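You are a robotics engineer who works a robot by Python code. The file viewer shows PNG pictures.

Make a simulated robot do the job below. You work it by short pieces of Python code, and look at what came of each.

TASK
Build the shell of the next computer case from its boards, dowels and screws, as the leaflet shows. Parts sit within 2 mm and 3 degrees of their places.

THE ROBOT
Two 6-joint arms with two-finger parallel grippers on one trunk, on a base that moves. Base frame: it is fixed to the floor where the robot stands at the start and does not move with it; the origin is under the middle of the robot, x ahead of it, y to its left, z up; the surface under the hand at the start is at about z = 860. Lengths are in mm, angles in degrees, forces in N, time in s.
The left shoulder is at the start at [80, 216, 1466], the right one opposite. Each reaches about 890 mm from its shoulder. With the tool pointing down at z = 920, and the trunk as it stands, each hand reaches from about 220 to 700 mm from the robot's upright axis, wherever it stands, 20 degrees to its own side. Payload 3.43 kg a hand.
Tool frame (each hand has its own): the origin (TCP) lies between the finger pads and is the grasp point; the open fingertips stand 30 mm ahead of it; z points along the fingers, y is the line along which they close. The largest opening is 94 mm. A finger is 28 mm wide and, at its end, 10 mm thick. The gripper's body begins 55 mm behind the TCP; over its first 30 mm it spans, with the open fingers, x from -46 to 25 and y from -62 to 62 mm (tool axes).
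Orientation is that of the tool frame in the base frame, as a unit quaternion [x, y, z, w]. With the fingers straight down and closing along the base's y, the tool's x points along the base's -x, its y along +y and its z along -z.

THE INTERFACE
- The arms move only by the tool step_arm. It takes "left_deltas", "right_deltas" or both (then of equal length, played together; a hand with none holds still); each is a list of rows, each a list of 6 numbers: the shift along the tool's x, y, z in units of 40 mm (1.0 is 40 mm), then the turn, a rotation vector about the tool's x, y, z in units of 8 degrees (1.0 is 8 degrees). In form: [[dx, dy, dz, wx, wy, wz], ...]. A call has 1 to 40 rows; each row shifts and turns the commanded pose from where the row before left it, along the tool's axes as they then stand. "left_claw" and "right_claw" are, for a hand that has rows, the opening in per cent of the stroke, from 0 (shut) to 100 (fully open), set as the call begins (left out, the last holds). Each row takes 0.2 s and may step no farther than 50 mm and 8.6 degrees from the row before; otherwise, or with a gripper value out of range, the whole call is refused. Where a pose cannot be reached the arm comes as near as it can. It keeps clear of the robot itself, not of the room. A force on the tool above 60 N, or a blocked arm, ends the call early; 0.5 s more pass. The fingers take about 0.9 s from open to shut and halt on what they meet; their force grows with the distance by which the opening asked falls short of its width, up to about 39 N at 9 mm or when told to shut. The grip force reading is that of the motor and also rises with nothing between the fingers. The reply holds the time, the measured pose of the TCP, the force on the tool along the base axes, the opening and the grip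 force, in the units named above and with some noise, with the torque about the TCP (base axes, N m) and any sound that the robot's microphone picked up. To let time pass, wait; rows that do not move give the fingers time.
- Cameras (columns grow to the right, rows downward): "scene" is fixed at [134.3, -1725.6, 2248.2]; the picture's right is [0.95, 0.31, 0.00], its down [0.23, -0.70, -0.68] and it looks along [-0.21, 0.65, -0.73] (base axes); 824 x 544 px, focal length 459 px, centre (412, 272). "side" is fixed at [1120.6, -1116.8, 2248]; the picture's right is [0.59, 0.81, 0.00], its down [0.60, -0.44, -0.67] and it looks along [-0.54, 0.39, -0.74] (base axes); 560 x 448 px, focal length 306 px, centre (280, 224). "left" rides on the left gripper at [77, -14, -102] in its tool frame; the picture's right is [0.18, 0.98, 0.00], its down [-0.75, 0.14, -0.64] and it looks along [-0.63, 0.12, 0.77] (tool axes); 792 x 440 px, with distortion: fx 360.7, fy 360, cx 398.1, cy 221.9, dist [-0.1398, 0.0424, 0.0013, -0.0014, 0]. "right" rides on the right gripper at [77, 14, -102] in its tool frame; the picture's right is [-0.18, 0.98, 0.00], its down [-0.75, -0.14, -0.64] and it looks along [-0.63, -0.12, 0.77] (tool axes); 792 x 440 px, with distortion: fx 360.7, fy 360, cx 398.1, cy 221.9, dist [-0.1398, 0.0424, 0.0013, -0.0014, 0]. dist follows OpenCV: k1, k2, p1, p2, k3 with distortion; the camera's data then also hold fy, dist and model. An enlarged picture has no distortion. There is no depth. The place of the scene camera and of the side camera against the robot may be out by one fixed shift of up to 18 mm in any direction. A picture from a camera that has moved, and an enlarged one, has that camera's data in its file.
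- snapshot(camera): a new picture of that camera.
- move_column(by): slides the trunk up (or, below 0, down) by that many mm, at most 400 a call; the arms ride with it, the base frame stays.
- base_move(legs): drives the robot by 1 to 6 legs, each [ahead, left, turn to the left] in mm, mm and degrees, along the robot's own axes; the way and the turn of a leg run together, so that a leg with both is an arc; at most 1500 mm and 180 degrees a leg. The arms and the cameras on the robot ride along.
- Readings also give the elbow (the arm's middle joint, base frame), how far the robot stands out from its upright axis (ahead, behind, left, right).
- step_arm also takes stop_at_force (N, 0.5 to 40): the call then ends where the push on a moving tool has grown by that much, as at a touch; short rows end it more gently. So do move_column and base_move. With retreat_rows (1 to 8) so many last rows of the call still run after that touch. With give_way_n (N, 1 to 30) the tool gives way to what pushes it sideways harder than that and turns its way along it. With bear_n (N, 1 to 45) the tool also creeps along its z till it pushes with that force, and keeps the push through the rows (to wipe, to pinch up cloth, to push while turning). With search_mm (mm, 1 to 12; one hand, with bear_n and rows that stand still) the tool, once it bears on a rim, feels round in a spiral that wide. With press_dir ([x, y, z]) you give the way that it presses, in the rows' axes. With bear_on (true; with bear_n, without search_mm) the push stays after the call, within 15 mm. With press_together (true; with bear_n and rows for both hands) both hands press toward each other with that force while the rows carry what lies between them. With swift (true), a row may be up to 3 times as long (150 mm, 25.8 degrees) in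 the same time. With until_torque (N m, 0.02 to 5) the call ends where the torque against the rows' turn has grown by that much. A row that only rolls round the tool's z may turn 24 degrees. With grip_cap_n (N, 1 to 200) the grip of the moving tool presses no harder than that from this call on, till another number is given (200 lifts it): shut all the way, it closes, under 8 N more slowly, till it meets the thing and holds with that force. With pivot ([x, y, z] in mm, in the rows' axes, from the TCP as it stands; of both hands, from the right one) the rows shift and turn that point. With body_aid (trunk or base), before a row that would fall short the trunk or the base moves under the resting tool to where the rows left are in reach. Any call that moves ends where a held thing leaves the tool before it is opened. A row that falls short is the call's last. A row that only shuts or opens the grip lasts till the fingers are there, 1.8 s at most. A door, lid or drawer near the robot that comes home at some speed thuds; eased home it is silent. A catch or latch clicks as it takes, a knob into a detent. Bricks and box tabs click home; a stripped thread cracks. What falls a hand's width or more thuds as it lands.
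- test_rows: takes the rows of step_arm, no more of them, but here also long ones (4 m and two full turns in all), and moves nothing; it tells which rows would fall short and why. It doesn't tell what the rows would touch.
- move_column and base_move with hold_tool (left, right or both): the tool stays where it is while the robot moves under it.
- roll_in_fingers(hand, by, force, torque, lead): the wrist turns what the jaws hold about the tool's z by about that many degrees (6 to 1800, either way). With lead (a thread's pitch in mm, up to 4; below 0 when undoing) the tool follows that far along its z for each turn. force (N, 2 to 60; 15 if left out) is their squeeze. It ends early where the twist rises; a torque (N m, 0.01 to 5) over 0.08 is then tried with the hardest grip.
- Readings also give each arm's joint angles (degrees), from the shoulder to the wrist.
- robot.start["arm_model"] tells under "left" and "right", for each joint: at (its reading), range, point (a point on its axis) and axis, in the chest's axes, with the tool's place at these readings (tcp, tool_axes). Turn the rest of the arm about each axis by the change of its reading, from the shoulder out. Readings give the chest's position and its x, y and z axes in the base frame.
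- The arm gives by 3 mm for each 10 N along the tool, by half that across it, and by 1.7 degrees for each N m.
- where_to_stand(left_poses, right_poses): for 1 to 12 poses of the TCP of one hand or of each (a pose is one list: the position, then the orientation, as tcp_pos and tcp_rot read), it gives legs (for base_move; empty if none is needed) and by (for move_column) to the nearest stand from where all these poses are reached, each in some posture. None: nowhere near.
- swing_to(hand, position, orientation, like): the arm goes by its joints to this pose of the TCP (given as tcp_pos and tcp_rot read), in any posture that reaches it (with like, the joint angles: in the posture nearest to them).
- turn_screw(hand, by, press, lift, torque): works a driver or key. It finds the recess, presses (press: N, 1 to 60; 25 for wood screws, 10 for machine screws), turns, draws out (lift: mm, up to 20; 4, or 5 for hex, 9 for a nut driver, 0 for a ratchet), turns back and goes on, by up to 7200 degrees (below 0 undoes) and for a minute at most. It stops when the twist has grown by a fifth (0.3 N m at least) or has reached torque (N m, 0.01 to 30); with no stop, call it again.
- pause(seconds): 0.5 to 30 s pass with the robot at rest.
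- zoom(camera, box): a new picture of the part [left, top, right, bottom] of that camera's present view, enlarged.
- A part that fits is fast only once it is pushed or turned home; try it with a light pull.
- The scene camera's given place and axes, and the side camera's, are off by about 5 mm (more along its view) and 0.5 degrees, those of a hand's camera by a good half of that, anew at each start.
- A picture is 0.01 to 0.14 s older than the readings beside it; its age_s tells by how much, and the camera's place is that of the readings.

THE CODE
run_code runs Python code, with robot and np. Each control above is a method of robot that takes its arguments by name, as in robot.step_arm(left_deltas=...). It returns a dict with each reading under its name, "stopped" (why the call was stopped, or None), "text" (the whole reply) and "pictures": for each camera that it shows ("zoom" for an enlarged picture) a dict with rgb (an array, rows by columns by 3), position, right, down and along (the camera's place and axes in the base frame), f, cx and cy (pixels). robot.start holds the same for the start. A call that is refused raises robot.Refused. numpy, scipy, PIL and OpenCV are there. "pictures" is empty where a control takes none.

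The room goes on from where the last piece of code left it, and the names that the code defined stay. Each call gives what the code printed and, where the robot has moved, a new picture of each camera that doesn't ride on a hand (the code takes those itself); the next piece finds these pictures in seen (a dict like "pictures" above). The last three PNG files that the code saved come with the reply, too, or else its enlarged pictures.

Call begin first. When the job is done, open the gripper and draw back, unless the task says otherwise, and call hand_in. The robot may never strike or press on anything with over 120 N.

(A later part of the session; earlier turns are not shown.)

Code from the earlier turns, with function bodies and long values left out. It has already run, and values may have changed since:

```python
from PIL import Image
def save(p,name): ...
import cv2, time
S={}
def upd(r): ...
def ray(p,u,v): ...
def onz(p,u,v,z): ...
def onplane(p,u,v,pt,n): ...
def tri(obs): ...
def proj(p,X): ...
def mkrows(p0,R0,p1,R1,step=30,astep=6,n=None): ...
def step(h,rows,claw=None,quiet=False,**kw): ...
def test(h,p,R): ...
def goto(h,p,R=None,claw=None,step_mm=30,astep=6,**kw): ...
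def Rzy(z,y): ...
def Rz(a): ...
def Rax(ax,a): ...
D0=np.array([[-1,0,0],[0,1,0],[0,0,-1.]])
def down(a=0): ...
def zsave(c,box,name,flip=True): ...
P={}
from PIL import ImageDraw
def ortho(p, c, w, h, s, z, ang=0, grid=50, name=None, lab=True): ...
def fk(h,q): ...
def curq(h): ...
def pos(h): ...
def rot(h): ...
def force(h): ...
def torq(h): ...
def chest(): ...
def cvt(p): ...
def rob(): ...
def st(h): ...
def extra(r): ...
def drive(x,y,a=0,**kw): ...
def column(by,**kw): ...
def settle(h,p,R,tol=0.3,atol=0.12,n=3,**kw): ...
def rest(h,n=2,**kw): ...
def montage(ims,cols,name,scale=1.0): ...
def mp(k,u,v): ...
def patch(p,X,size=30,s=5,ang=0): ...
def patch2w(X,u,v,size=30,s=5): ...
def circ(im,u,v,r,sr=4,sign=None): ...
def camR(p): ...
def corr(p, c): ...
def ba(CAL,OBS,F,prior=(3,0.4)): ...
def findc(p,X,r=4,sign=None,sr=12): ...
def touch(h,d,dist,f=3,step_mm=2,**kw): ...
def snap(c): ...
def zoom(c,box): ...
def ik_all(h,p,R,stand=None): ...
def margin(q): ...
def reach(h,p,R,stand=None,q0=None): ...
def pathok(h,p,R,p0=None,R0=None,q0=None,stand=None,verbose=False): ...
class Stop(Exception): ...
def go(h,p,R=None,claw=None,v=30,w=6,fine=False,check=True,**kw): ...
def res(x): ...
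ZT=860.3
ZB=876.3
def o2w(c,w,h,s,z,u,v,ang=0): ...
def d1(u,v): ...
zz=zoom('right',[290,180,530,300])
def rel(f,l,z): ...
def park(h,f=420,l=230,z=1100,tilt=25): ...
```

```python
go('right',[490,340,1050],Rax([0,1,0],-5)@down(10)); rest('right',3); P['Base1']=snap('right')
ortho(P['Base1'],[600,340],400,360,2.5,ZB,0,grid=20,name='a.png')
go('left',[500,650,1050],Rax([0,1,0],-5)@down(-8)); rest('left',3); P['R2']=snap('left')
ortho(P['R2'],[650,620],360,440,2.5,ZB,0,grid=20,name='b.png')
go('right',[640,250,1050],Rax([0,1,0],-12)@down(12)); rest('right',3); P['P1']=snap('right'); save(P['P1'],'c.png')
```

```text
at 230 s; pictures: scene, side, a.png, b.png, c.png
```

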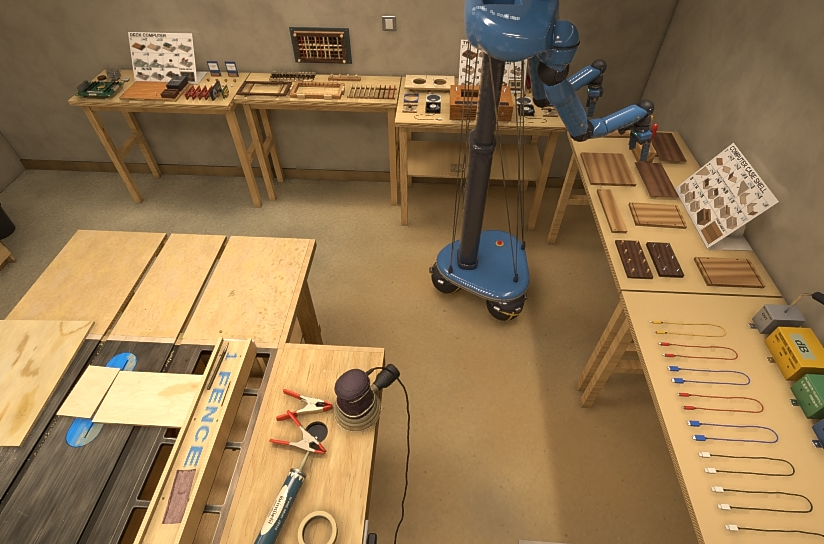

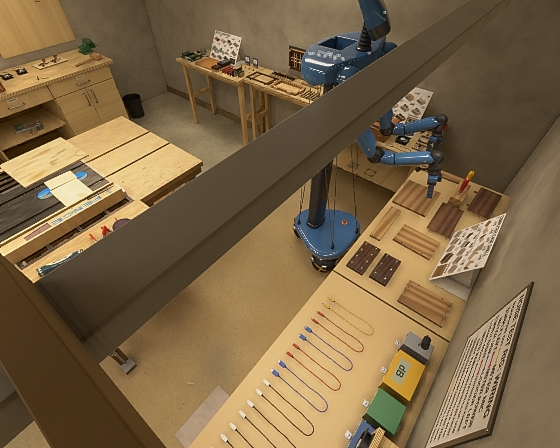

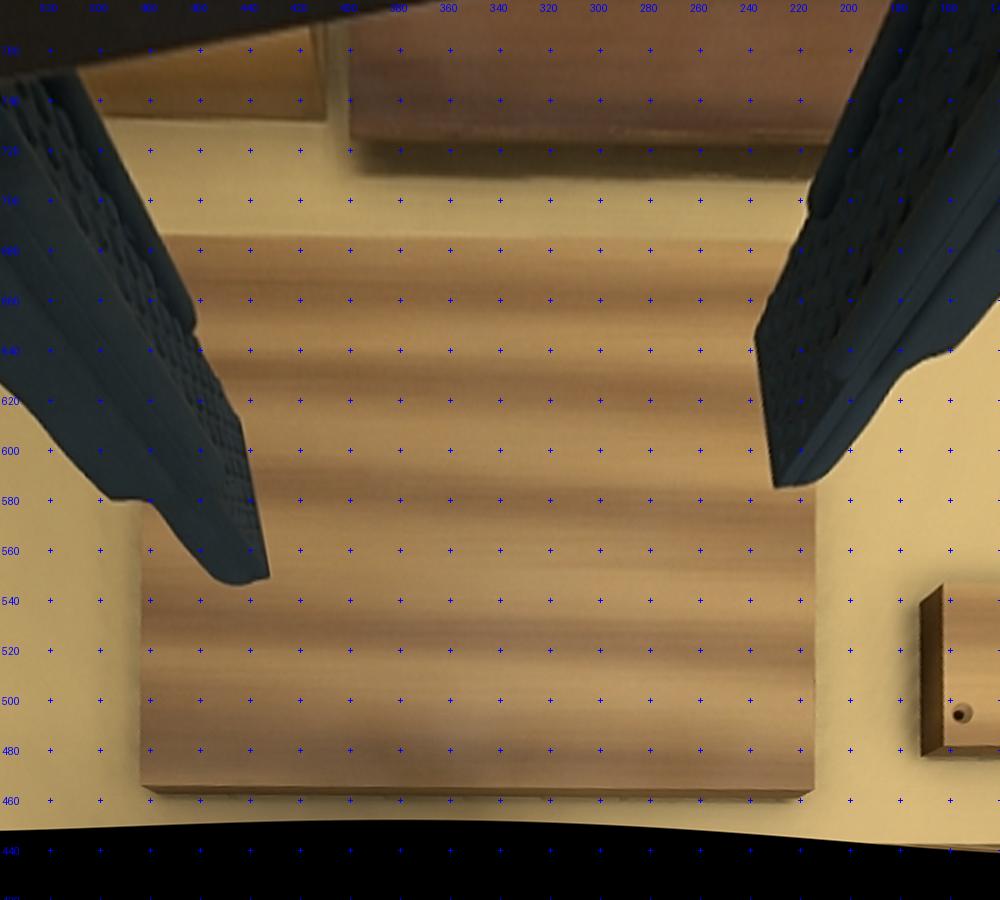

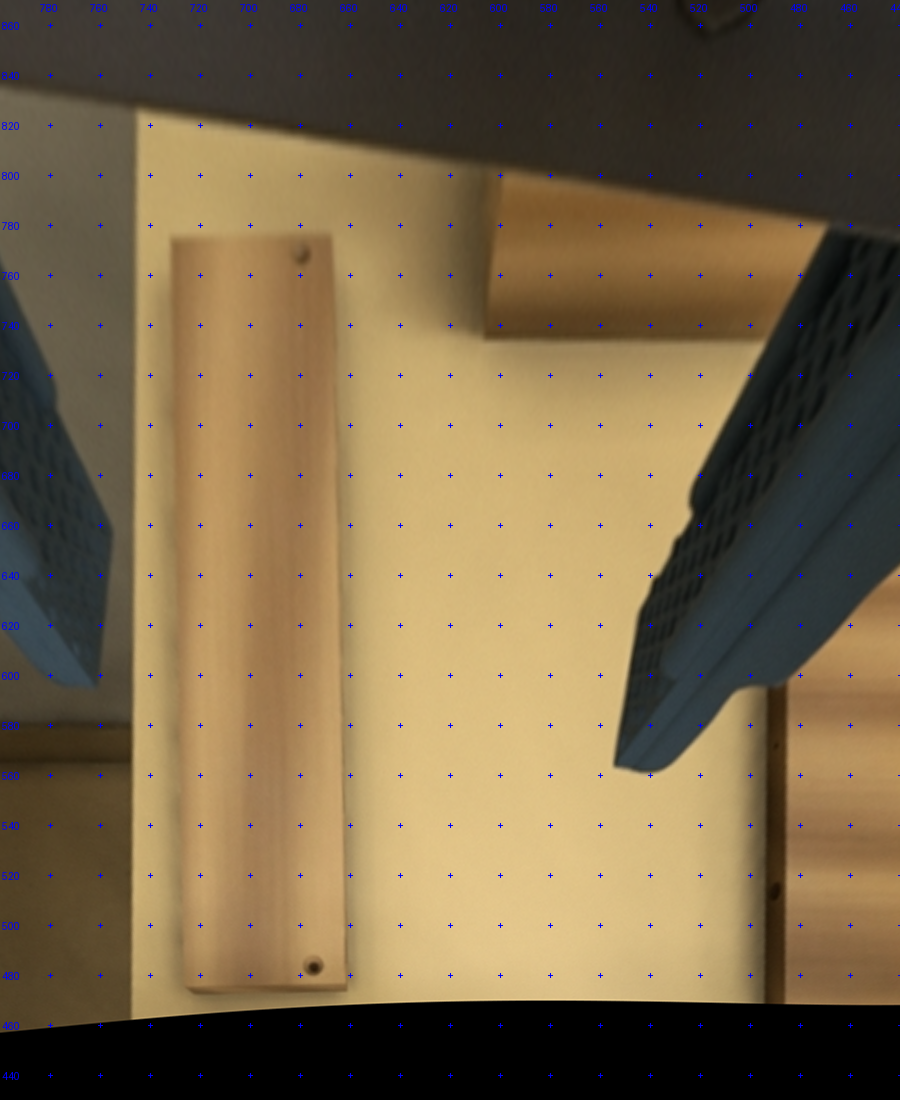

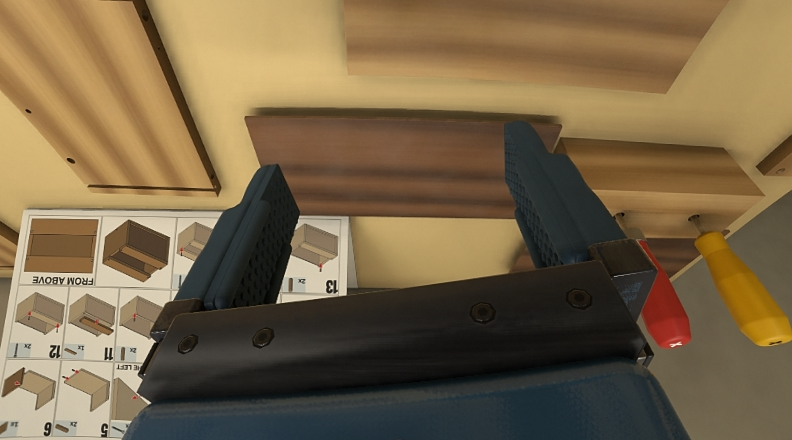

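```python
go('left',[420,660,1100],Rax([0,1,0],-25)@down(10))
go('right',[560,330,960],Rz(12)@Rax([0,1,0],-35)@D0); rest('right',3); P['P2']=snap('right'); save(P['P2'],'a.png')
go('right',[580,430,1020],Rz(22)@Rax([0,1,0],-62)@D0); rest('right',3); P['P3']=snap('right'); save(P['P3'],'b.png')
print(st('right'))
```

```text
right p=[ 581.9  430.1 1019.6] z=[ 0.819  0.334 -0.466] y=[-0.377  0.926  0.002] F=[ 0.4  0.8 -0.1] T=[ 0.    0.01 -0.05] w=93.8 g=0.0 J=[-47.  16.  72. -41. -35.  48.]
at 236 s; pictures: scene, side, a.png, b.png
```

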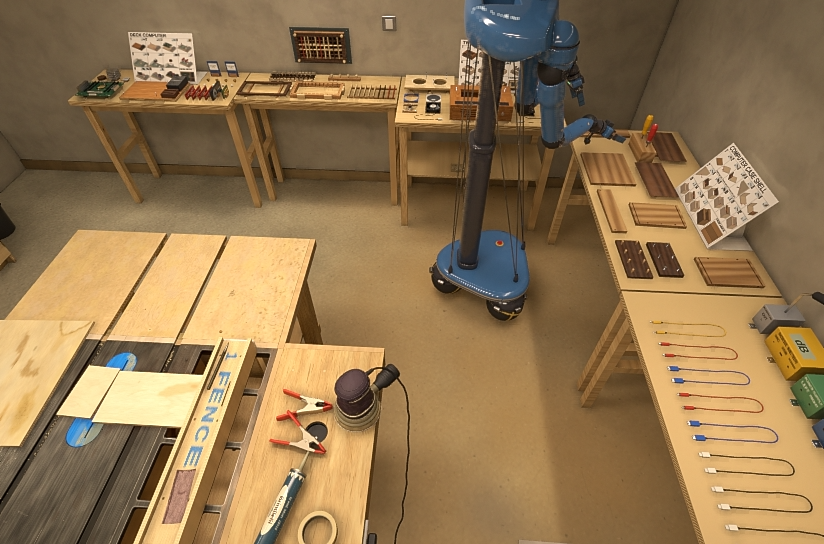

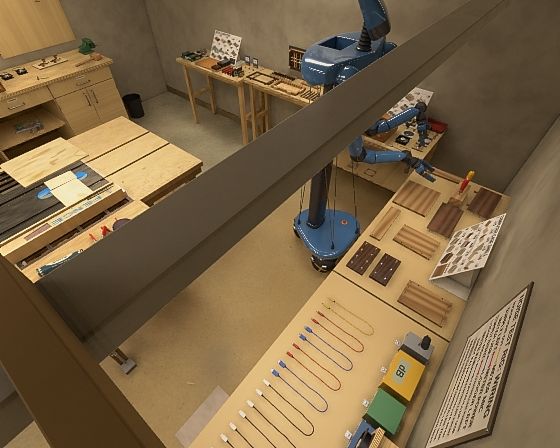

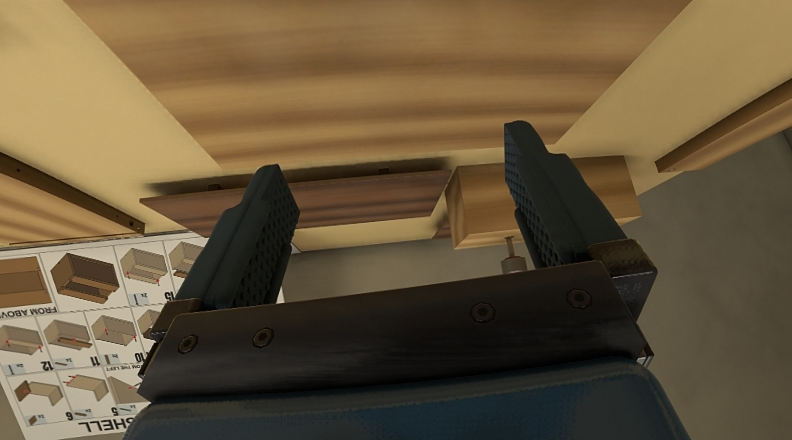

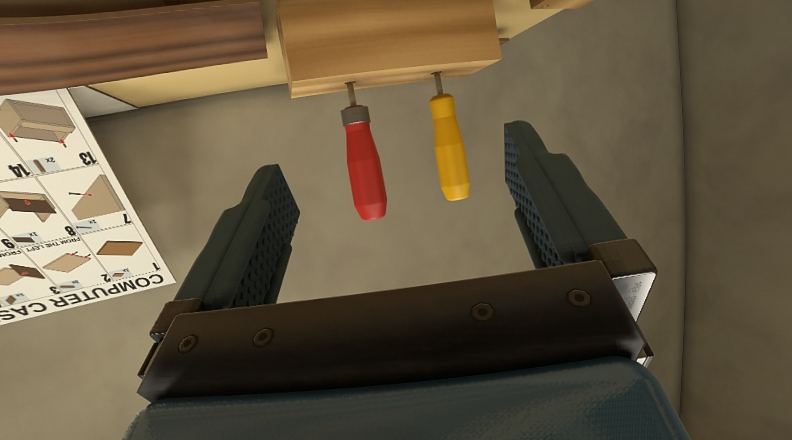

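```python
Zd1=zsave('right',[260,50,560,230],'a.png',False)
go('right',[590,330,1000],Rz(12)@Rax([0,1,0],-50)@D0)
go('right',[620,300,925],Rz(12)@Rax([0,1,0],-45)@D0); rest('right',3); P['P4']=snap('right'); 
Zp=zsave('right',[60,60,560,260],'b.png',False)
go('right',[640,360,1020],Rz(50)@Rax([0,1,0],-55)@D0); rest('right',3); P['P5']=snap('right'); save(P['P5'],'c.png')
```

```text
at 242 s; pictures: scene, side, a.png, b.png, c.png
```

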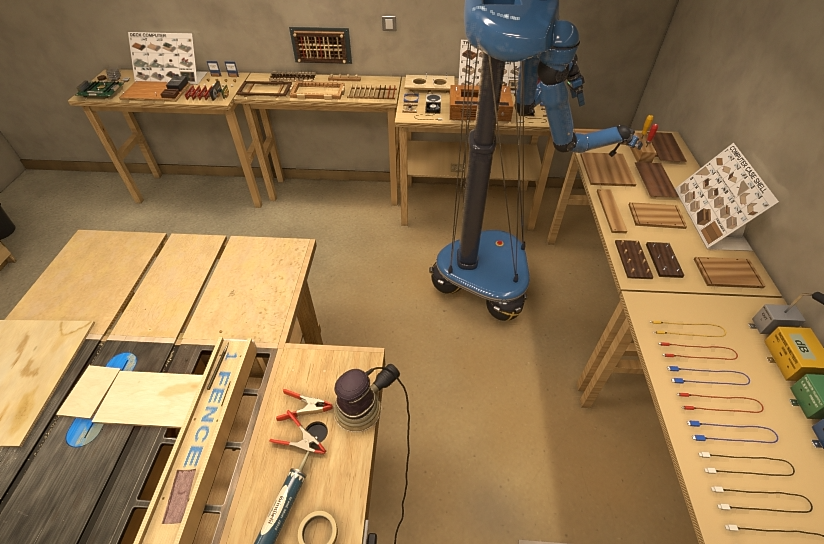

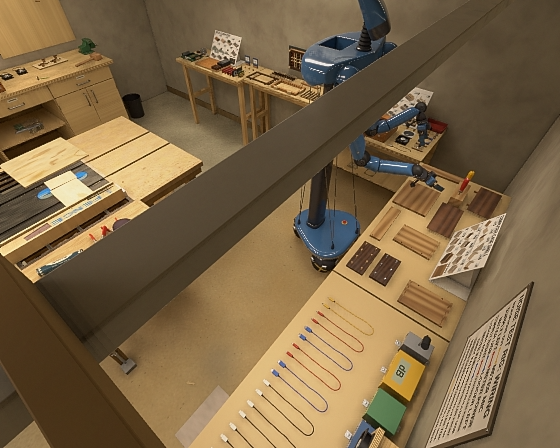

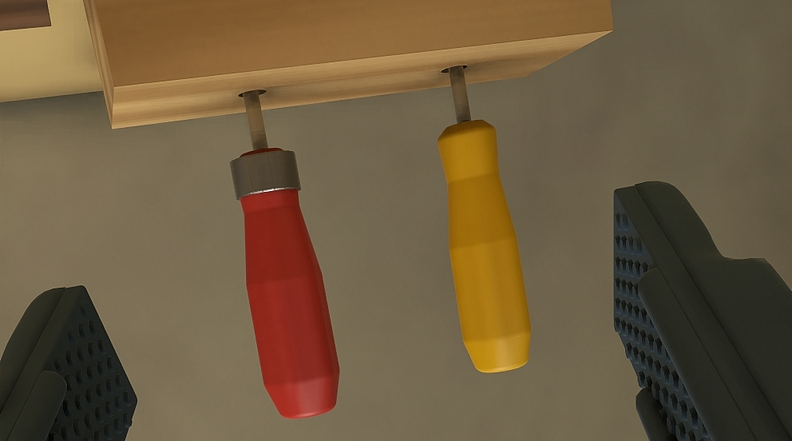

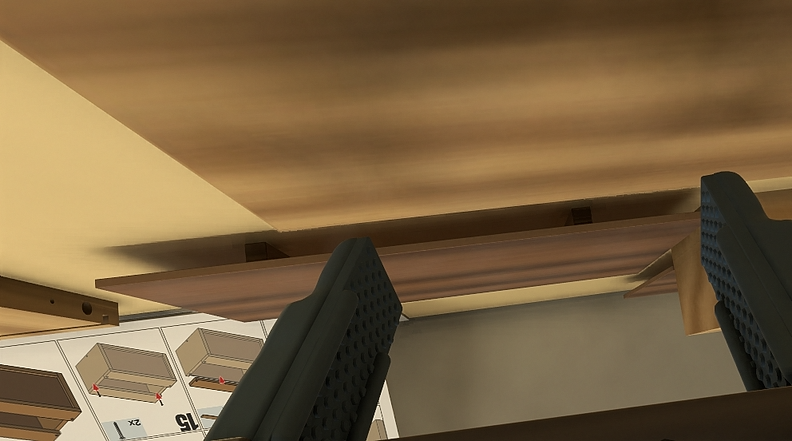

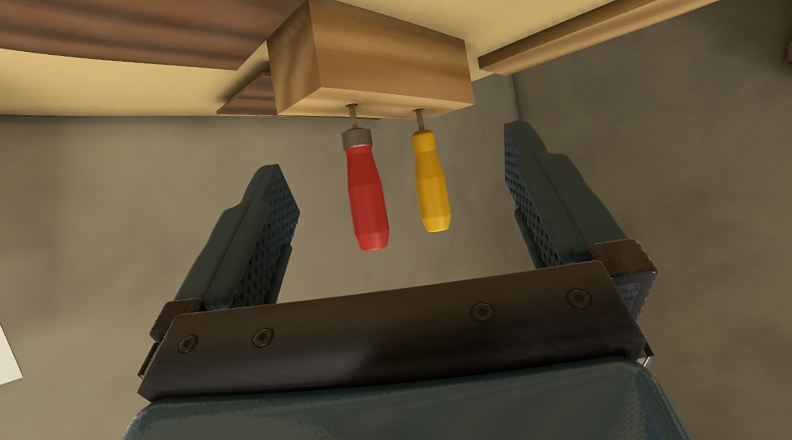

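```python
print('red top',tri([(Zd1,306,411),(P['P5'],374,247),(P['P1'],676,344)]))
print('red hole',tri([(Zd1,252,93),(P['P5'],352,105),(P['P1'],620,215)]))
print('yel top',tri([(Zd1,500,368),(P['P5'],438,229),(P['P1'],772,343)]))
print('yel hole',tri([(Zd1,455,69),(P['P5'],419,110),(P['P1'],695,217)]))
print('block',tri([(Zd1,114,87),(P['P5'],322,88)]),tri([(Zd1,112,128),(P['P5'],276,114)]),tri([(Zd1,612,30),(P['P5'],474,103)]))
print('panel',tri([(Zp,96,287),(P['P1'],245,118),(P['P2'],139,201)]),tri([(P['P1'],563,125),(P['P2'],452,172)]),tri([(P['P3'],267,57),(P['P5'],237,69)]))
print('batten',onz(Zp,246,245,ZT),onz(Zp,266,243,ZT),onz(Zp,571,210,ZT),onz(Zp,591,208,ZT))
def vplane(p,c,ang,w,h,s,name=None,grid=10):
    # picture of the vertical plane through c, seen along direction ang (deg); right = viewer's right, up = z
    f=np.array([np.cos(np.radians(ang)),np.sin(np.radians(ang)),0]); r=np.array([f[1],-f[0],0]); up=np.array([0,0,1.])
    return planeimg(p,c,r,up,w,h,s,name,grid)
def planeimg(p,c,r,up,w,h,s,name=None,grid=10):
    W,H=int(w*s),int(h*s); uu,vv=np.meshgrid(np.arange(W),np.arange(H)); c=np.array(c,float); r=np.array(r,float); up=np.array(up,float)
    X=(c+((uu-W/2)/s)[...,None]*r+(-(vv-H/2)/s)[...,None]*up).reshape(-1,3)
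    px=proj(p,X).reshape(H,W,2).astype(np.float32)
    d=(X-np.array(p['position'])); dd=d@np.array(p['along']); px[((dd<0.45*np.linalg.norm(d,axis=1))).reshape(H,W)]=-10
    I=Image.fromarray(cv2.remap(np.asarray(p['rgb']).astype(np.uint8),px[...,0],px[...,1],cv2.INTER_CUBIC))
    if grid:
        dr=ImageDraw.Draw(I)
        for a in np.arange(-(h//2//grid)*grid,h/2,grid):
            v=H/2-a*s; dr.text((2,v-5),f'{a:.0f}',fill=(0,0,255))
            for b in np.arange(-(w//2//grid)*grid,w/2,grid):
                u=W/2+b*s; k=5 if(a==0 and b==0) else 1; dr.line([u-k,v,u+k,v],fill=(0,0,255)); dr.line([u,v-k,u,v+k],fill=(0,0,255))
        for b in np.arange(-(w//2//grid)*grid,w/2,grid): dr.text((W/2+b*s-6,2),f'{b:.0f}',fill=(0,0,255))
    if name: I.save(name)
    return I
x,_=tri([(Zd1,252,93),(P['P5'],352,105),(P['P1'],620,215)])
vplane(Zd1,[x[0],x[1],1000],8,100,180,4,'a.png')
```

```text
red top (array([ 783.487,  463.314, 1055.88 ]), [0.81, 0.54, 1.22])
red hole (array([784.785, 466.264, 931.093]), [0.41, 0.46, 0.67])
yel top (array([ 787.511,  552.978, 1056.643]), [0.28, 1.16, 0.99])
yel hole (array([785.09 , 551.289, 931.569]), [0.41, 0.36, 0.04])
block (array([750.641, 414.164, 930.992]), [0.45, 0.45]) (array([824.047, 413.934, 929.406]), [0.16, 0.16]) (array([752.691, 604.095, 930.42 ]), [0.2, 0.2])
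panel (array([721.942, 122.633, 879.829]), [0.33, 0.51, 0.84]) (array([722.21 , 399.546, 880.754]), [0.17, 0.17]) (array([857.85 , 399.536, 877.707]), [0.2, 0.2])
batten [748.984 173.813 860.3  ] [749.382 183.16  860.3  ] [751.623 338.055 860.3  ] [752.065 349.004 860.3  ]
at 242 s; pictures: a.png
```

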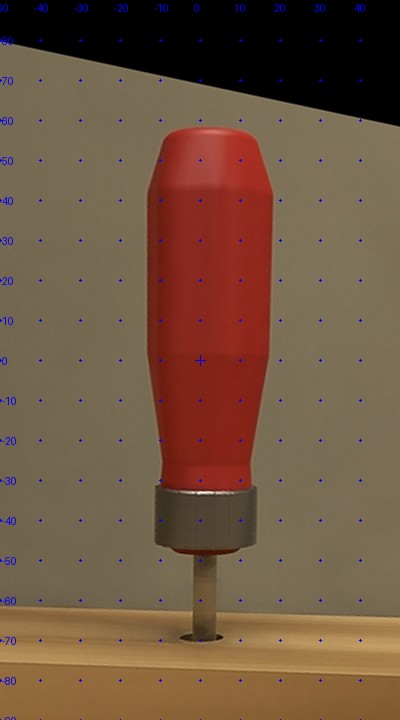

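```python
go('right',[520,300,1000],Rz(10)@Rax([0,1,0],-20)@D0)
go('right',[440,360,980],down(10)); rest('right',3); P['E']=snap('right')
ortho(P['E'],[480,360],400,160,3,ZT,0,grid=10,name='a.png')
```

```text
at 246 s; pictures: scene, side, a.png
```

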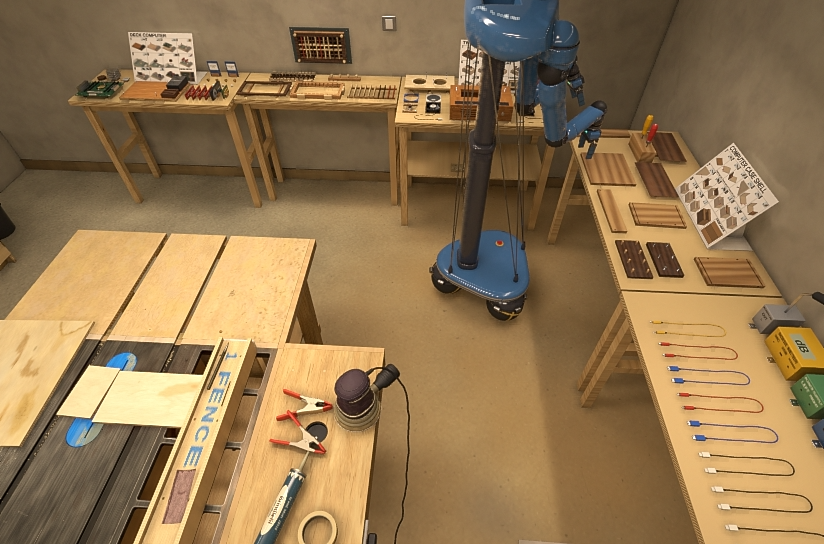

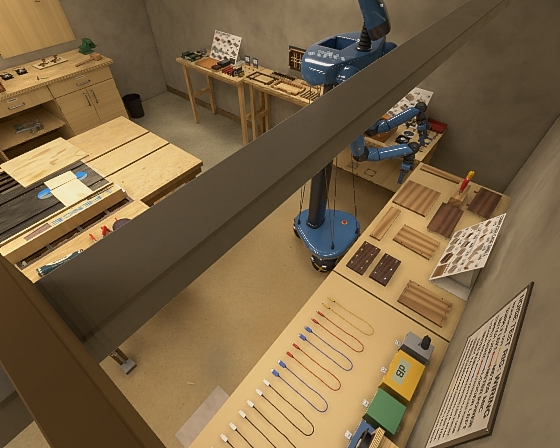

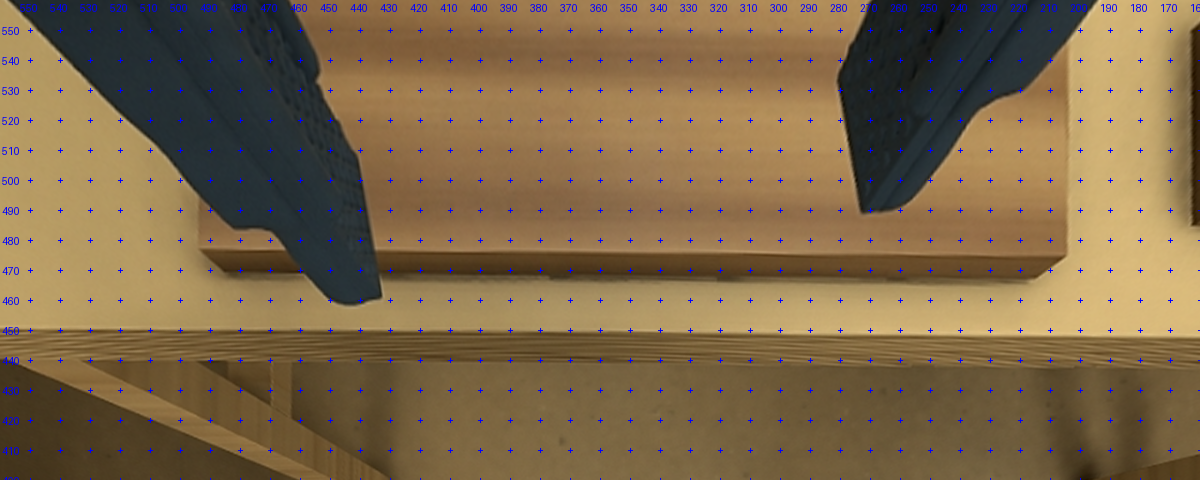

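```python
def level(roll=0,yaw=0):
    # tool z along +f ; roll=0: camera below, 90: camera at left/right
    return Rz(yaw)@Rax([1,0,0],roll)@Rax([0,1,0],-90)@D0
def armpts(h,q,stand):
    c=np.array([stand[0],stand[1],stand[3]]);C=Rz(stand[2]); p,R,pts=fk(h,q)
    return [C@x+c for x in (pts[1],pts[2],pts[4],p)]
def score(poses,stand,ret=False):
    worst=999;out=[]
    for h,p,R in poses:
        best=-99;bq=None
        for q in ik_all(h,p,R,stand):
            m=min(margin(q),(q[2]-15)*0.8,abs(q[4])*1.2+5)
            if m<=best: continue
            if m>0:
                pt,Rr,pts=fk(h,q)
                # keep the forearm, wrist and tool off the column and cables
                d=min(np.hypot(x[0]+20,x[1]) for x in (pts[2],(pts[2]+pts[4])/2,pts[4],(pts[4]+pt)/2,pt))
                m=min(m,(d-215)/3)
            if m>best: best,bq=m,q
        worst=min(worst,best); out.append(bq)
        if worst<0 and not ret: return worst
    return (worst,out) if ret else worst
def standok(f,l,a):
    R=Rz(a)
    for w in ([125,225],[125,-225],[-250,0]):
        x=R@np.array([w[0],w[1],0])+[f,l,0]
        if x[0]+115>470 or x[1]+115>745: return False
        if x[0]-115<-430 and x[1]-115<-700: return False
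    return True
def findstand(poses,fr,lr,ar,zr,n=1500,top=3):
    rng=np.random.default_rng(0); lo=np.array([fr[0],lr[0],ar[0],zr[0]],float);hi=np.array([fr[1],lr[1],ar[1],zr[1]],float)
    c=[]
    for i in range(n):
        s_=lo+(hi-lo)*rng.random(4)
        if standok(*s_[:3]): c.append((score(poses,s_),s_))
    c.sort(key=lambda t:-t[0]); out=[]
    for m,s_ in c[:top]:
        for it in range(150):
            s3=np.clip(s_+rng.normal(size=4)*[15,15,3,15],lo,hi)
            if standok(*s3[:3]):
                m3=score(poses,s3)
                if m3>m: m,s_=m3,s3
        out.append((m,s_)); print(round(m,1),s_.round(),[None if q is None else q.round().astype(int).tolist() for q in score(poses,s_,True)[1]])
    return max(out,key=lambda t:t[0])[1]
t0=time.time()
L0=380
for wk,hd in(('right','left'),('left','right')):
    poses=[(wk,[230,L0,868],level(0)),(wk,[420,L0+60,868],level(0)),(wk,[420,L0-60,868],level(0)),(hd,[570,L0,906],down(0))]
    print(wk); findstand(poses,(-400,100),(-200,420),(-80,80),(1150,1500),n=1200,top=2)
print(time.time()-t0)
go('right',[440,360,1000],down(10))
zsave('left',[300,30,560,200],'a.png',False)
```

```text
right
-0.0 [  15.  370.    4. 1177.] [[-107, -19, 124, -96, -110, 74], [-65, -8, 115, -84, -70, 72], [-53, -26, 129, -82, -57, 75], [-27, 42, 89, 0, -131, 23]]
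-0.0 [-288.   76.    2. 1227.] [[-64, 40, 37, -95, -67, 104], None, None, None]
left
19.2 [  85. -159.   58. 1293.] [[19, 3, 82, 91, -77, -95], [-1, 28, 45, 100, -58, -109], [-11, 9, 74, 96, -48, -99], [-8, 56, 39, 0, -95, 66]]
9.0 [-190.  132.   41. 1250.] [[-35, -9, 102, 64, -7, -63], [-30, 24, 60, 118, -12, -118], [-44, 23, 62, -147, -6, 147], [9, 65, 28, 0, -93, 33]]
5.150634765625
at 247 s; pictures: scene, side, a.png
```

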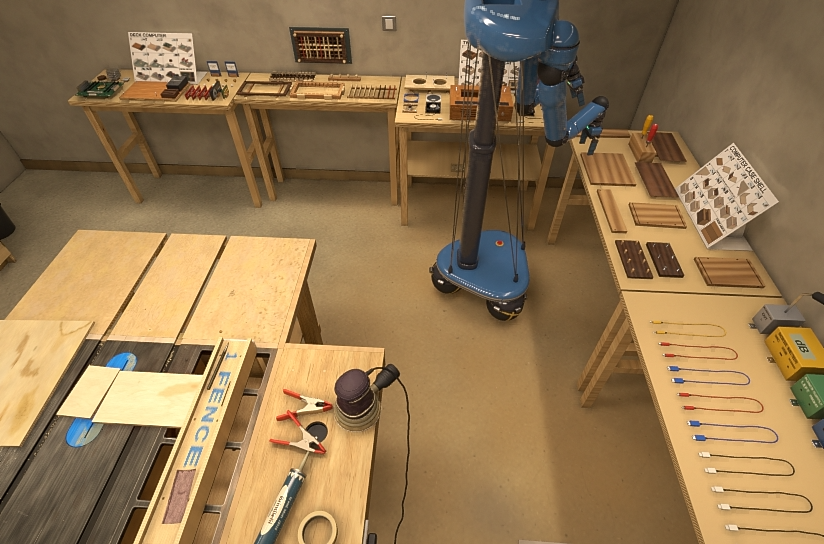

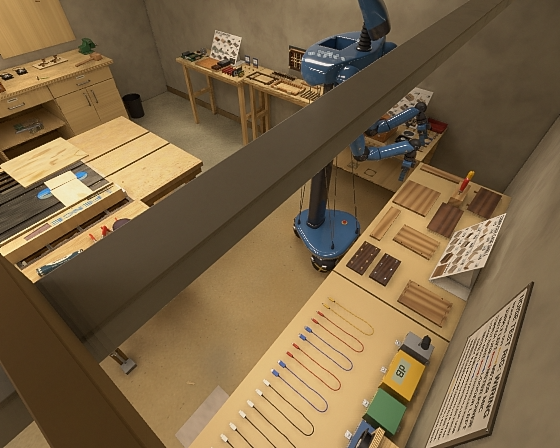

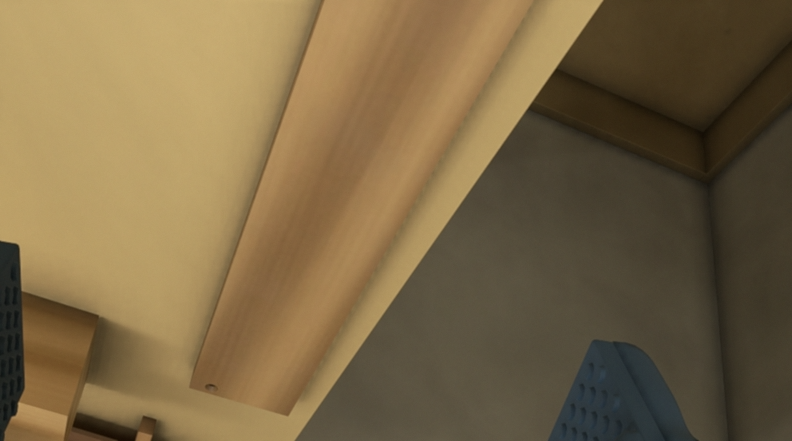

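```python
def claw(h,pct,n=5,**kw): return step(h,[[0]*6]*n,pct,**kw)
def pct(mm): return float(np.clip(mm/94*100,0,100))
go('right',rel(400,-300,1100),Rax([0,1,0],-25)@D0,w=8); park('left')
column(-40); drive(30,-130,0)
go('left',[516,14,990],down(-90),w=8); rest('left',3); p=snap('left'); ortho(p,[530,0],400,200,2.5,ZB,0,grid=20,name='a.png')
print(st('left'))
```

```text
col None  1464.5
drive None  [  27.2 -139.4    0. ]
left p=[517.   13.5 990.4] z=[ 0.004 -0.005 -1.   ] y=[1.    0.001 0.004] F=[-0.1  0.1 -0.1] T=[ 0.    0.   -0.01] w=93.8 g=0.0 J=[  -9.   10.  101.    0. -111.  -81.]
at 260 s; pictures: scene, side, a.png
```

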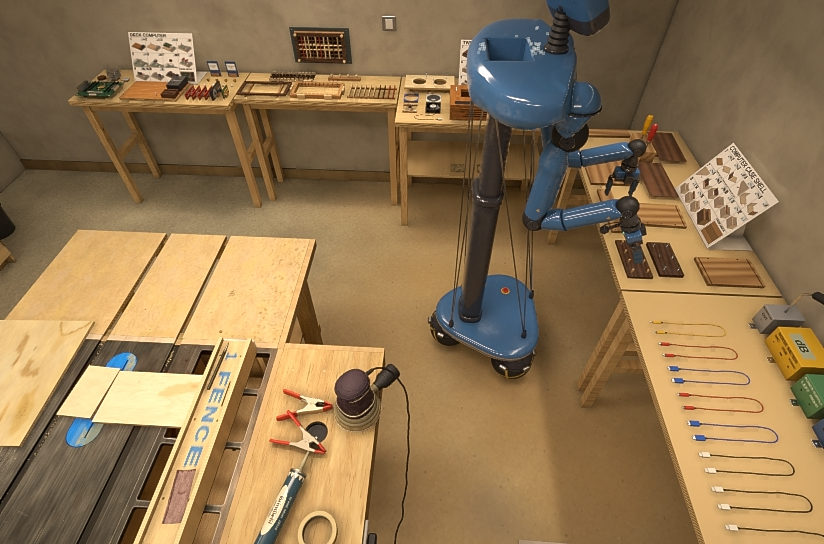

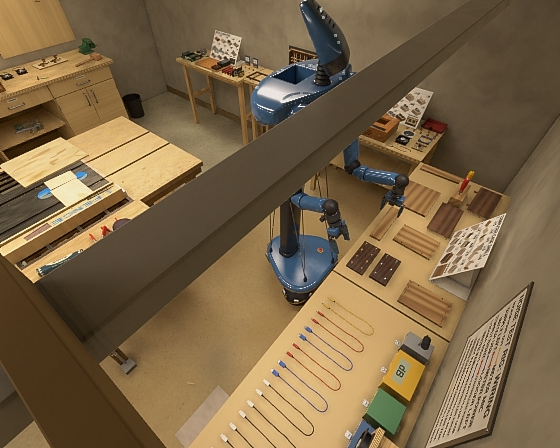

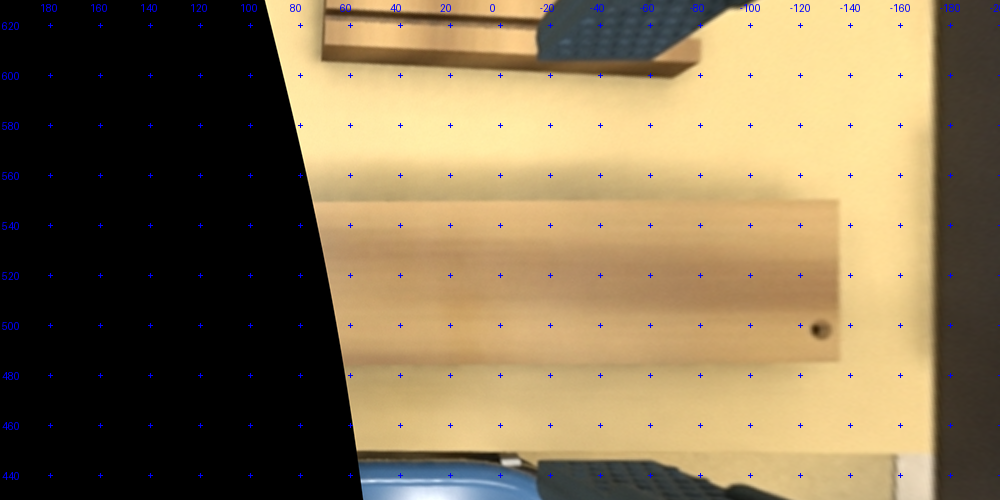

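```python
def meanF(h,t=0.6):
    r=upd(robot.pause(seconds=t)); return force(h),torq(h)
go('left',[517,14.5,915],down(-90),fine=True)
go('left',[517,14.5,894],down(-90),v=8,stop_at_force=8); print(st('left'))
claw('left',0,6); print(st('left'))
go('left',[517,14.5,960],down(-90),v=15); print(meanF('left',1)); print(st('left'))
save(snap('left'),'a.png')
```

```text
left p=[516.1  13.8 893. ] z=[-0.003 -0.002 -1.   ] y=[ 1.    -0.005 -0.003] F=[ 0.1  0.8 -0.3] T=[0.01 0.01 0.01] w=93.8 g=0.1 J=[ -9.   9.  86.   0. -94. -81.]
left p=[515.6  13.8 893.5] z=[ 0.006 -0.001 -1.   ] y=[1.    0.002 0.006] F=[-0.6 -0.3  0.9] T=[-0.03 -0.04 -0.03] w=64.6 g=39.0 J=[ -9.   8.  86.   0. -94. -81.]
(array([-0.342, -0.113, -2.2  ]), array([ 0.002, -0.032, -0.03 ]))
left p=[517.2  13.1 959.3] z=[-0.006  0.008 -1.   ] y=[ 1.     0.002 -0.006] F=[-0.3 -0.1 -2.2] T=[ 0.   -0.03 -0.03] w=64.6 g=38.8 J=[ -10.   10.   96.   -0. -106.  -81.]
at 270 s; pictures: scene, side, a.png
```

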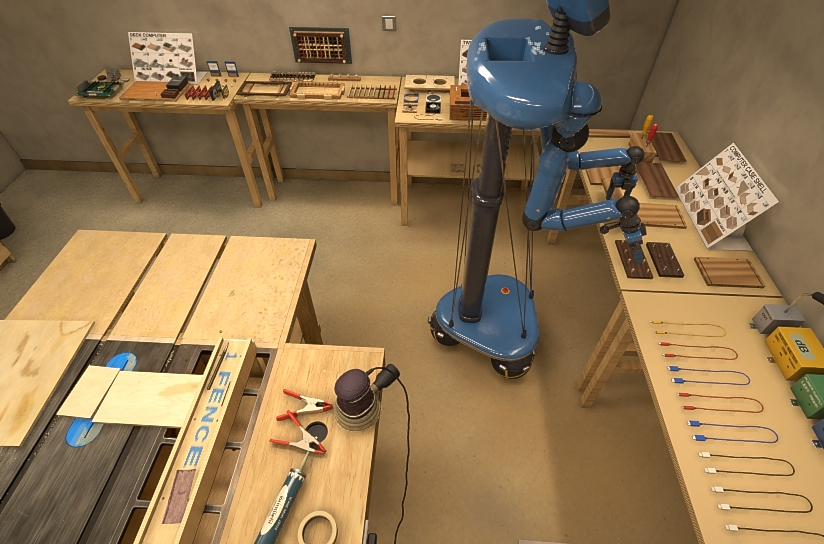

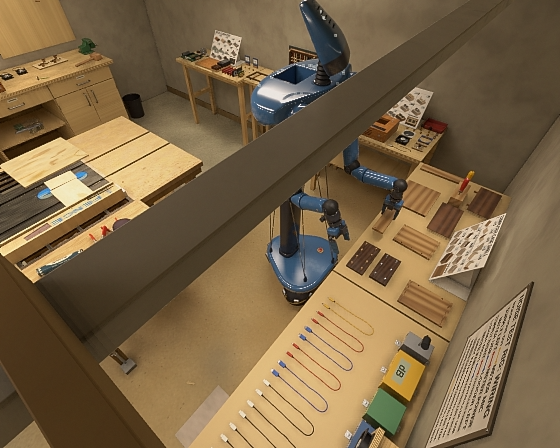

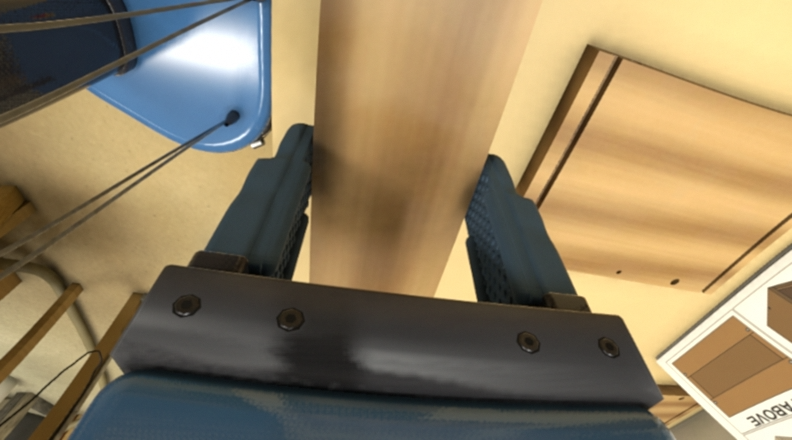

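```python
go('left',pos('left'),down(0),w=8)
drive(60,380,0)
go('left',[626,694.5,960],down(1),fine=True); p=snap('left'); save(p,'a.png')
go('left',[626,694.5,918],down(1),v=15)
touch('left',[0,0,-1],16,4,1); print(st('left'))
```

```text
drive None  [ 60.9 382.7   0.2]
  >> stopped in row 11 (left hand): the force on the tool changed by as much as was asked; the commanded pose now lies on the row's line, as far along as the tool got stopped in row 11 (left hand): the force on the tool changed by as much as was asked; the commanded pose now lies on the row's line, as far along as the tool got
left p=[626.7 695.4 909.1] z=[ 0.002 -0.    -1.   ] y=[-0.014  1.    -0.   ] F=[-0.6  0.7 -2.1] T=[-0.   -0.16 -0.01] w=64.6 g=39.2 J=[ 11.  23.  68.   0. -91. -10.]
at 285 s; pictures: scene, side, a.png
```

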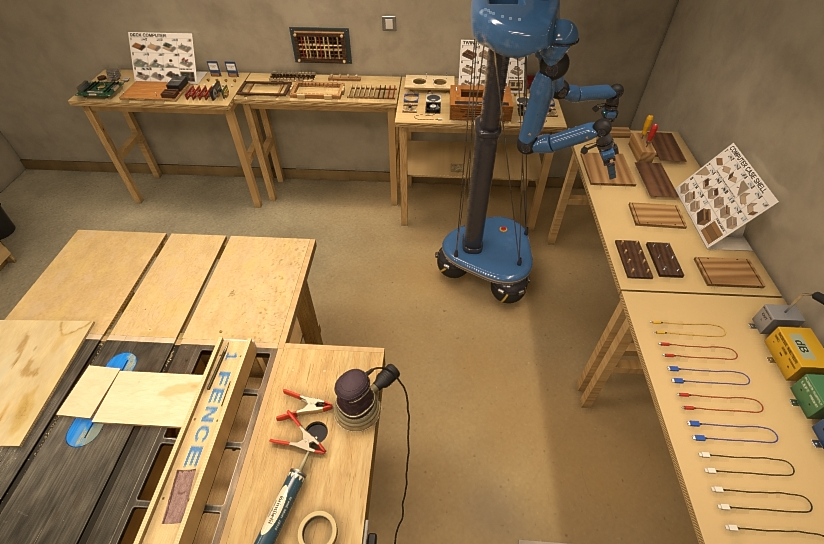

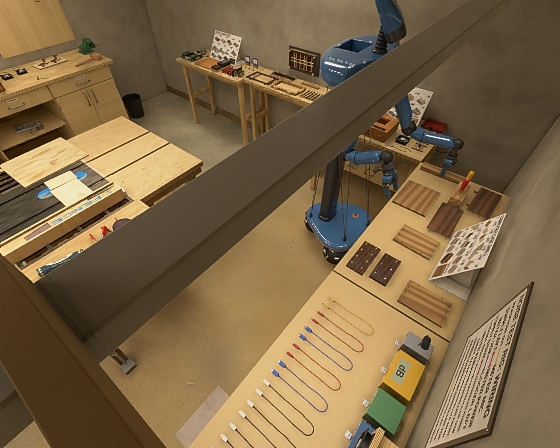

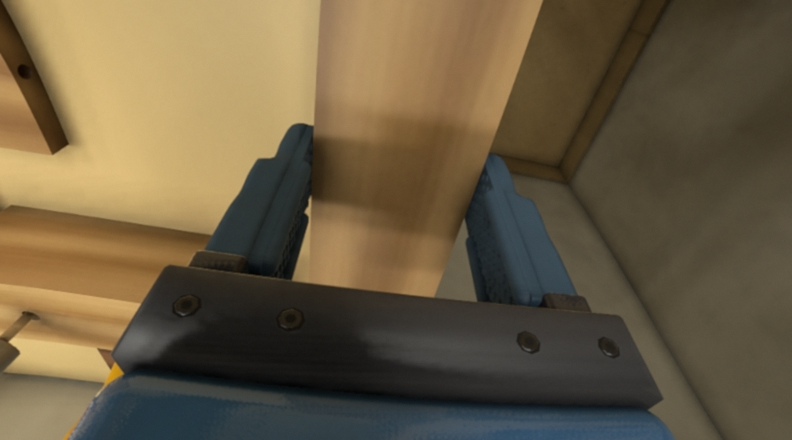

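```python
touch('left',[0,0,-1],2,3,0.5)
claw('left',100); go('left',[626,694.5,990],down(1),v=20)
def score(poses,stand,ret=False):
    worst=999;out=[];pen=0
    for h,p,R in poses:
        best=-60;bq=None
        for q in ik_all(h,p,R,stand):
            m=min(margin(q),(q[2]-15)*0.8,abs(q[4])*1.2+5)
            if m<=best: continue
            if m>0:
                pt,Rr,pts=fk(h,q)
                d=min(np.hypot(x[0]+20,x[1]) for x in (pts[2],(pts[2]+pts[4])/2,pts[4],(pts[4]+pt)/2,pt))
                m=min(m,(d-215)/3)
            if m>best: best,bq=m,q
        worst=min(worst,best); out.append(bq); pen+=min(best,0)
    return (worst,out) if ret else worst+pen
def pair(C,a,half,z,fl=0,fr=0):
    u=Rz(a)@np.array([0,1,0.]); C=np.array([C[0],C[1],z])
    return [('left',C+u*half,down(a-90+fl)),('right',C-u*half,down(a-90+fr))]
poses=pair((576,349),0,160,960)+pair((576,349),0,148,893)+pair((535,380),45,148,893)+pair((535,380),90,148,893)+pair((555,380),90,160,960)
sA=findstand(poses,(-150,180),(-100,400),(-10,70),(1300,1500),n=600,top=2)
```

```text
>> stopped in row 3 (left hand): the force on the tool changed by as much as was asked; the commanded pose now lies on the row's line, as far along as the tool got stopped in row 3 (left hand): the force on the tool changed by as much as was asked; the commanded pose now lies on the row's line, as far along as the tool got
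7.8 [ 115.   94.   35. 1469.] [[-15, 34, 57, 0, -92, -110], [-5, 0, 107, 0, -107, 130], [-16, 37, 40, 0, -77, -109], [-6, 1, 94, 0, -95, 131], [-11, 9, 85, 0, -93, -69], [-8, 17, 73, 0, -90, 88], [-24, -3, 98, 0, -95, -11], [-13, 42, 30, 0, -73, 48], [-24, -1, 108, 0, -107, -11], [-10, 43, 42, 0, -85, 45]]
8.9 [ 127.  179.   26. 1500.] [[-14, 21, 74, 0, -95, -102], [-5, -4, 106, 0, -102, 121], [-15, 22, 60, 0, -82, -101], [-7, -3, 92, 0, -90, 123], [-12, -3, 93, 0, -90, -58], [-11, 13, 73, 0, -86, 81], [-31, -11, 101, 0, -89, 6], [-17, 35, 38, 0, -73, 43], [-31, -10, 112, 0, -102, 6], [-15, 36, 49, 0, -85, 40]]
at 289 s; pictures: scene, side
```

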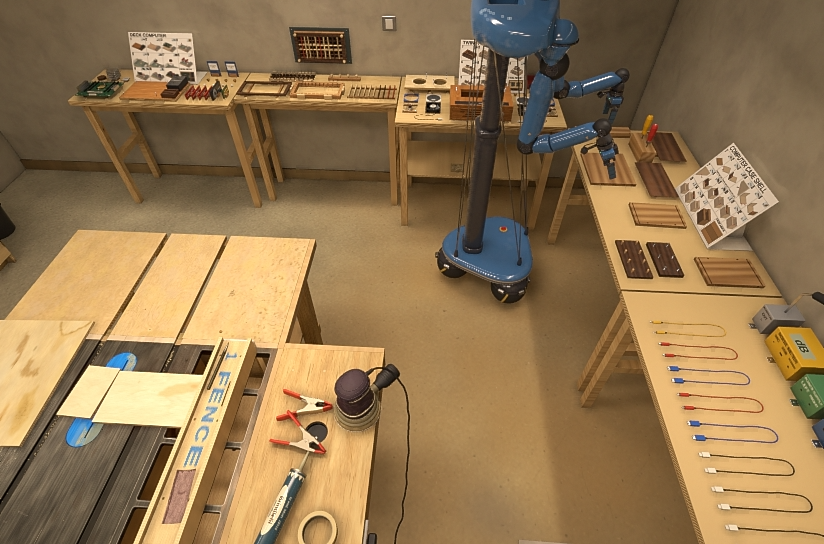

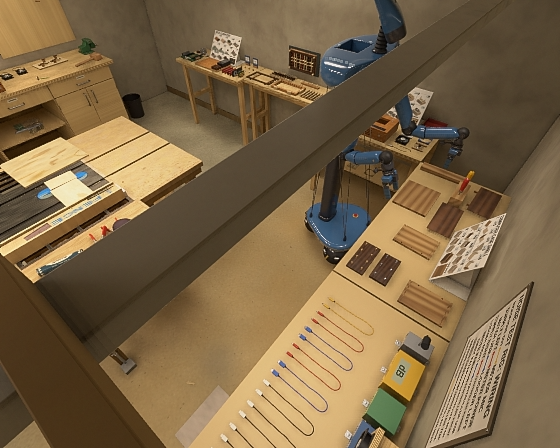

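```python
def stand(f,l,a,z,tol=6):
    dz=z-S['chest position'][2]
    if dz>3: column(min(dz,S['trunk travel left (down, up)'][1]-1))
    drive(f,l,a)
    p=rob()
    if np.hypot(p[0]-f,p[1]-l)>tol*2 or abs(p[2]-a)>2: drive(f,l,a)
    if dz<-3: column(dz)
def step2(lrows,rrows,lc=None,rc=None,**kw):
    a=dict(left_deltas=lrows,right_deltas=rrows)
    if lc is not None: a['left_claw']=lc
    if rc is not None: a['right_claw']=rc
    r=upd(robot.step_arm(**a,**kw)); e=extra(r)
    if r['stopped'] or e: print('  >>',r['stopped'] if r['stopped'] and r['stopped'] not in e else '',e)
    return r
def step(h,rows,claw=None,quiet=False,**kw):
    a={h+'_deltas':rows}
    if claw is not None: a[h+'_claw']=claw
    r=upd(robot.step_arm(**a,**kw)); e=extra(r)
    e=e.replace('the force on the tool changed by as much as was asked; the commanded pose now lies on the row\'s line, as far along as the tool got','touch')
    if (r['stopped'] or e) and not quiet: print('  >>',e if e else r['stopped'])
    return r
park('left'); park('right')
stand(115,130,31,1480)
(l,pl_,Rl),(r_,pr_,Rr)=pair((576,349),0.3,160,965)
go('left',pl_+[0,0,30],Rz(0)@Rax([0,1,0],-10)@Rl,claw=64,w=8); go('left',pl_,Rl)
go('right',pr_+[0,0,30],Rax([0,1,0],-10)@down(-20),claw=64,w=8); go('right',pr_,Rr,w=8)
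rest('left',2)
pL=snap('left');pR=snap('right'); ortho(pL,[576,420],300,300,2,ZB,0,grid=20,name='a.png'); ortho(pR,[576,200],300,300,2,ZB,0,grid=20,name='b.png')
print(st('left'));print(st('right'))
```

```text
col None  1479.6
drive None  [118.4 131.6  30.1]
left p=[574.3 510.  965.1] z=[-0.002  0.003 -1.   ] y=[ 1.     0.002 -0.002] F=[-0.4  0.   0.3] T=[-0.01  0.   -0.03] w=60.3 g=0.1 J=[ -14.   28.   68.   -0.  -96. -106.]
right p=[576.1 189.4 965.8] z=[-0.002  0.003 -1.   ] y=[ 1.     0.005 -0.002] F=[-0.3  0.7  0.4] T=[-0.   -0.01  0.01] w=59.7 g=0.1 J=[  -5.   -1.  107.    0. -106.  125.]
at 305 s; pictures: scene, side, a.png, b.png
```

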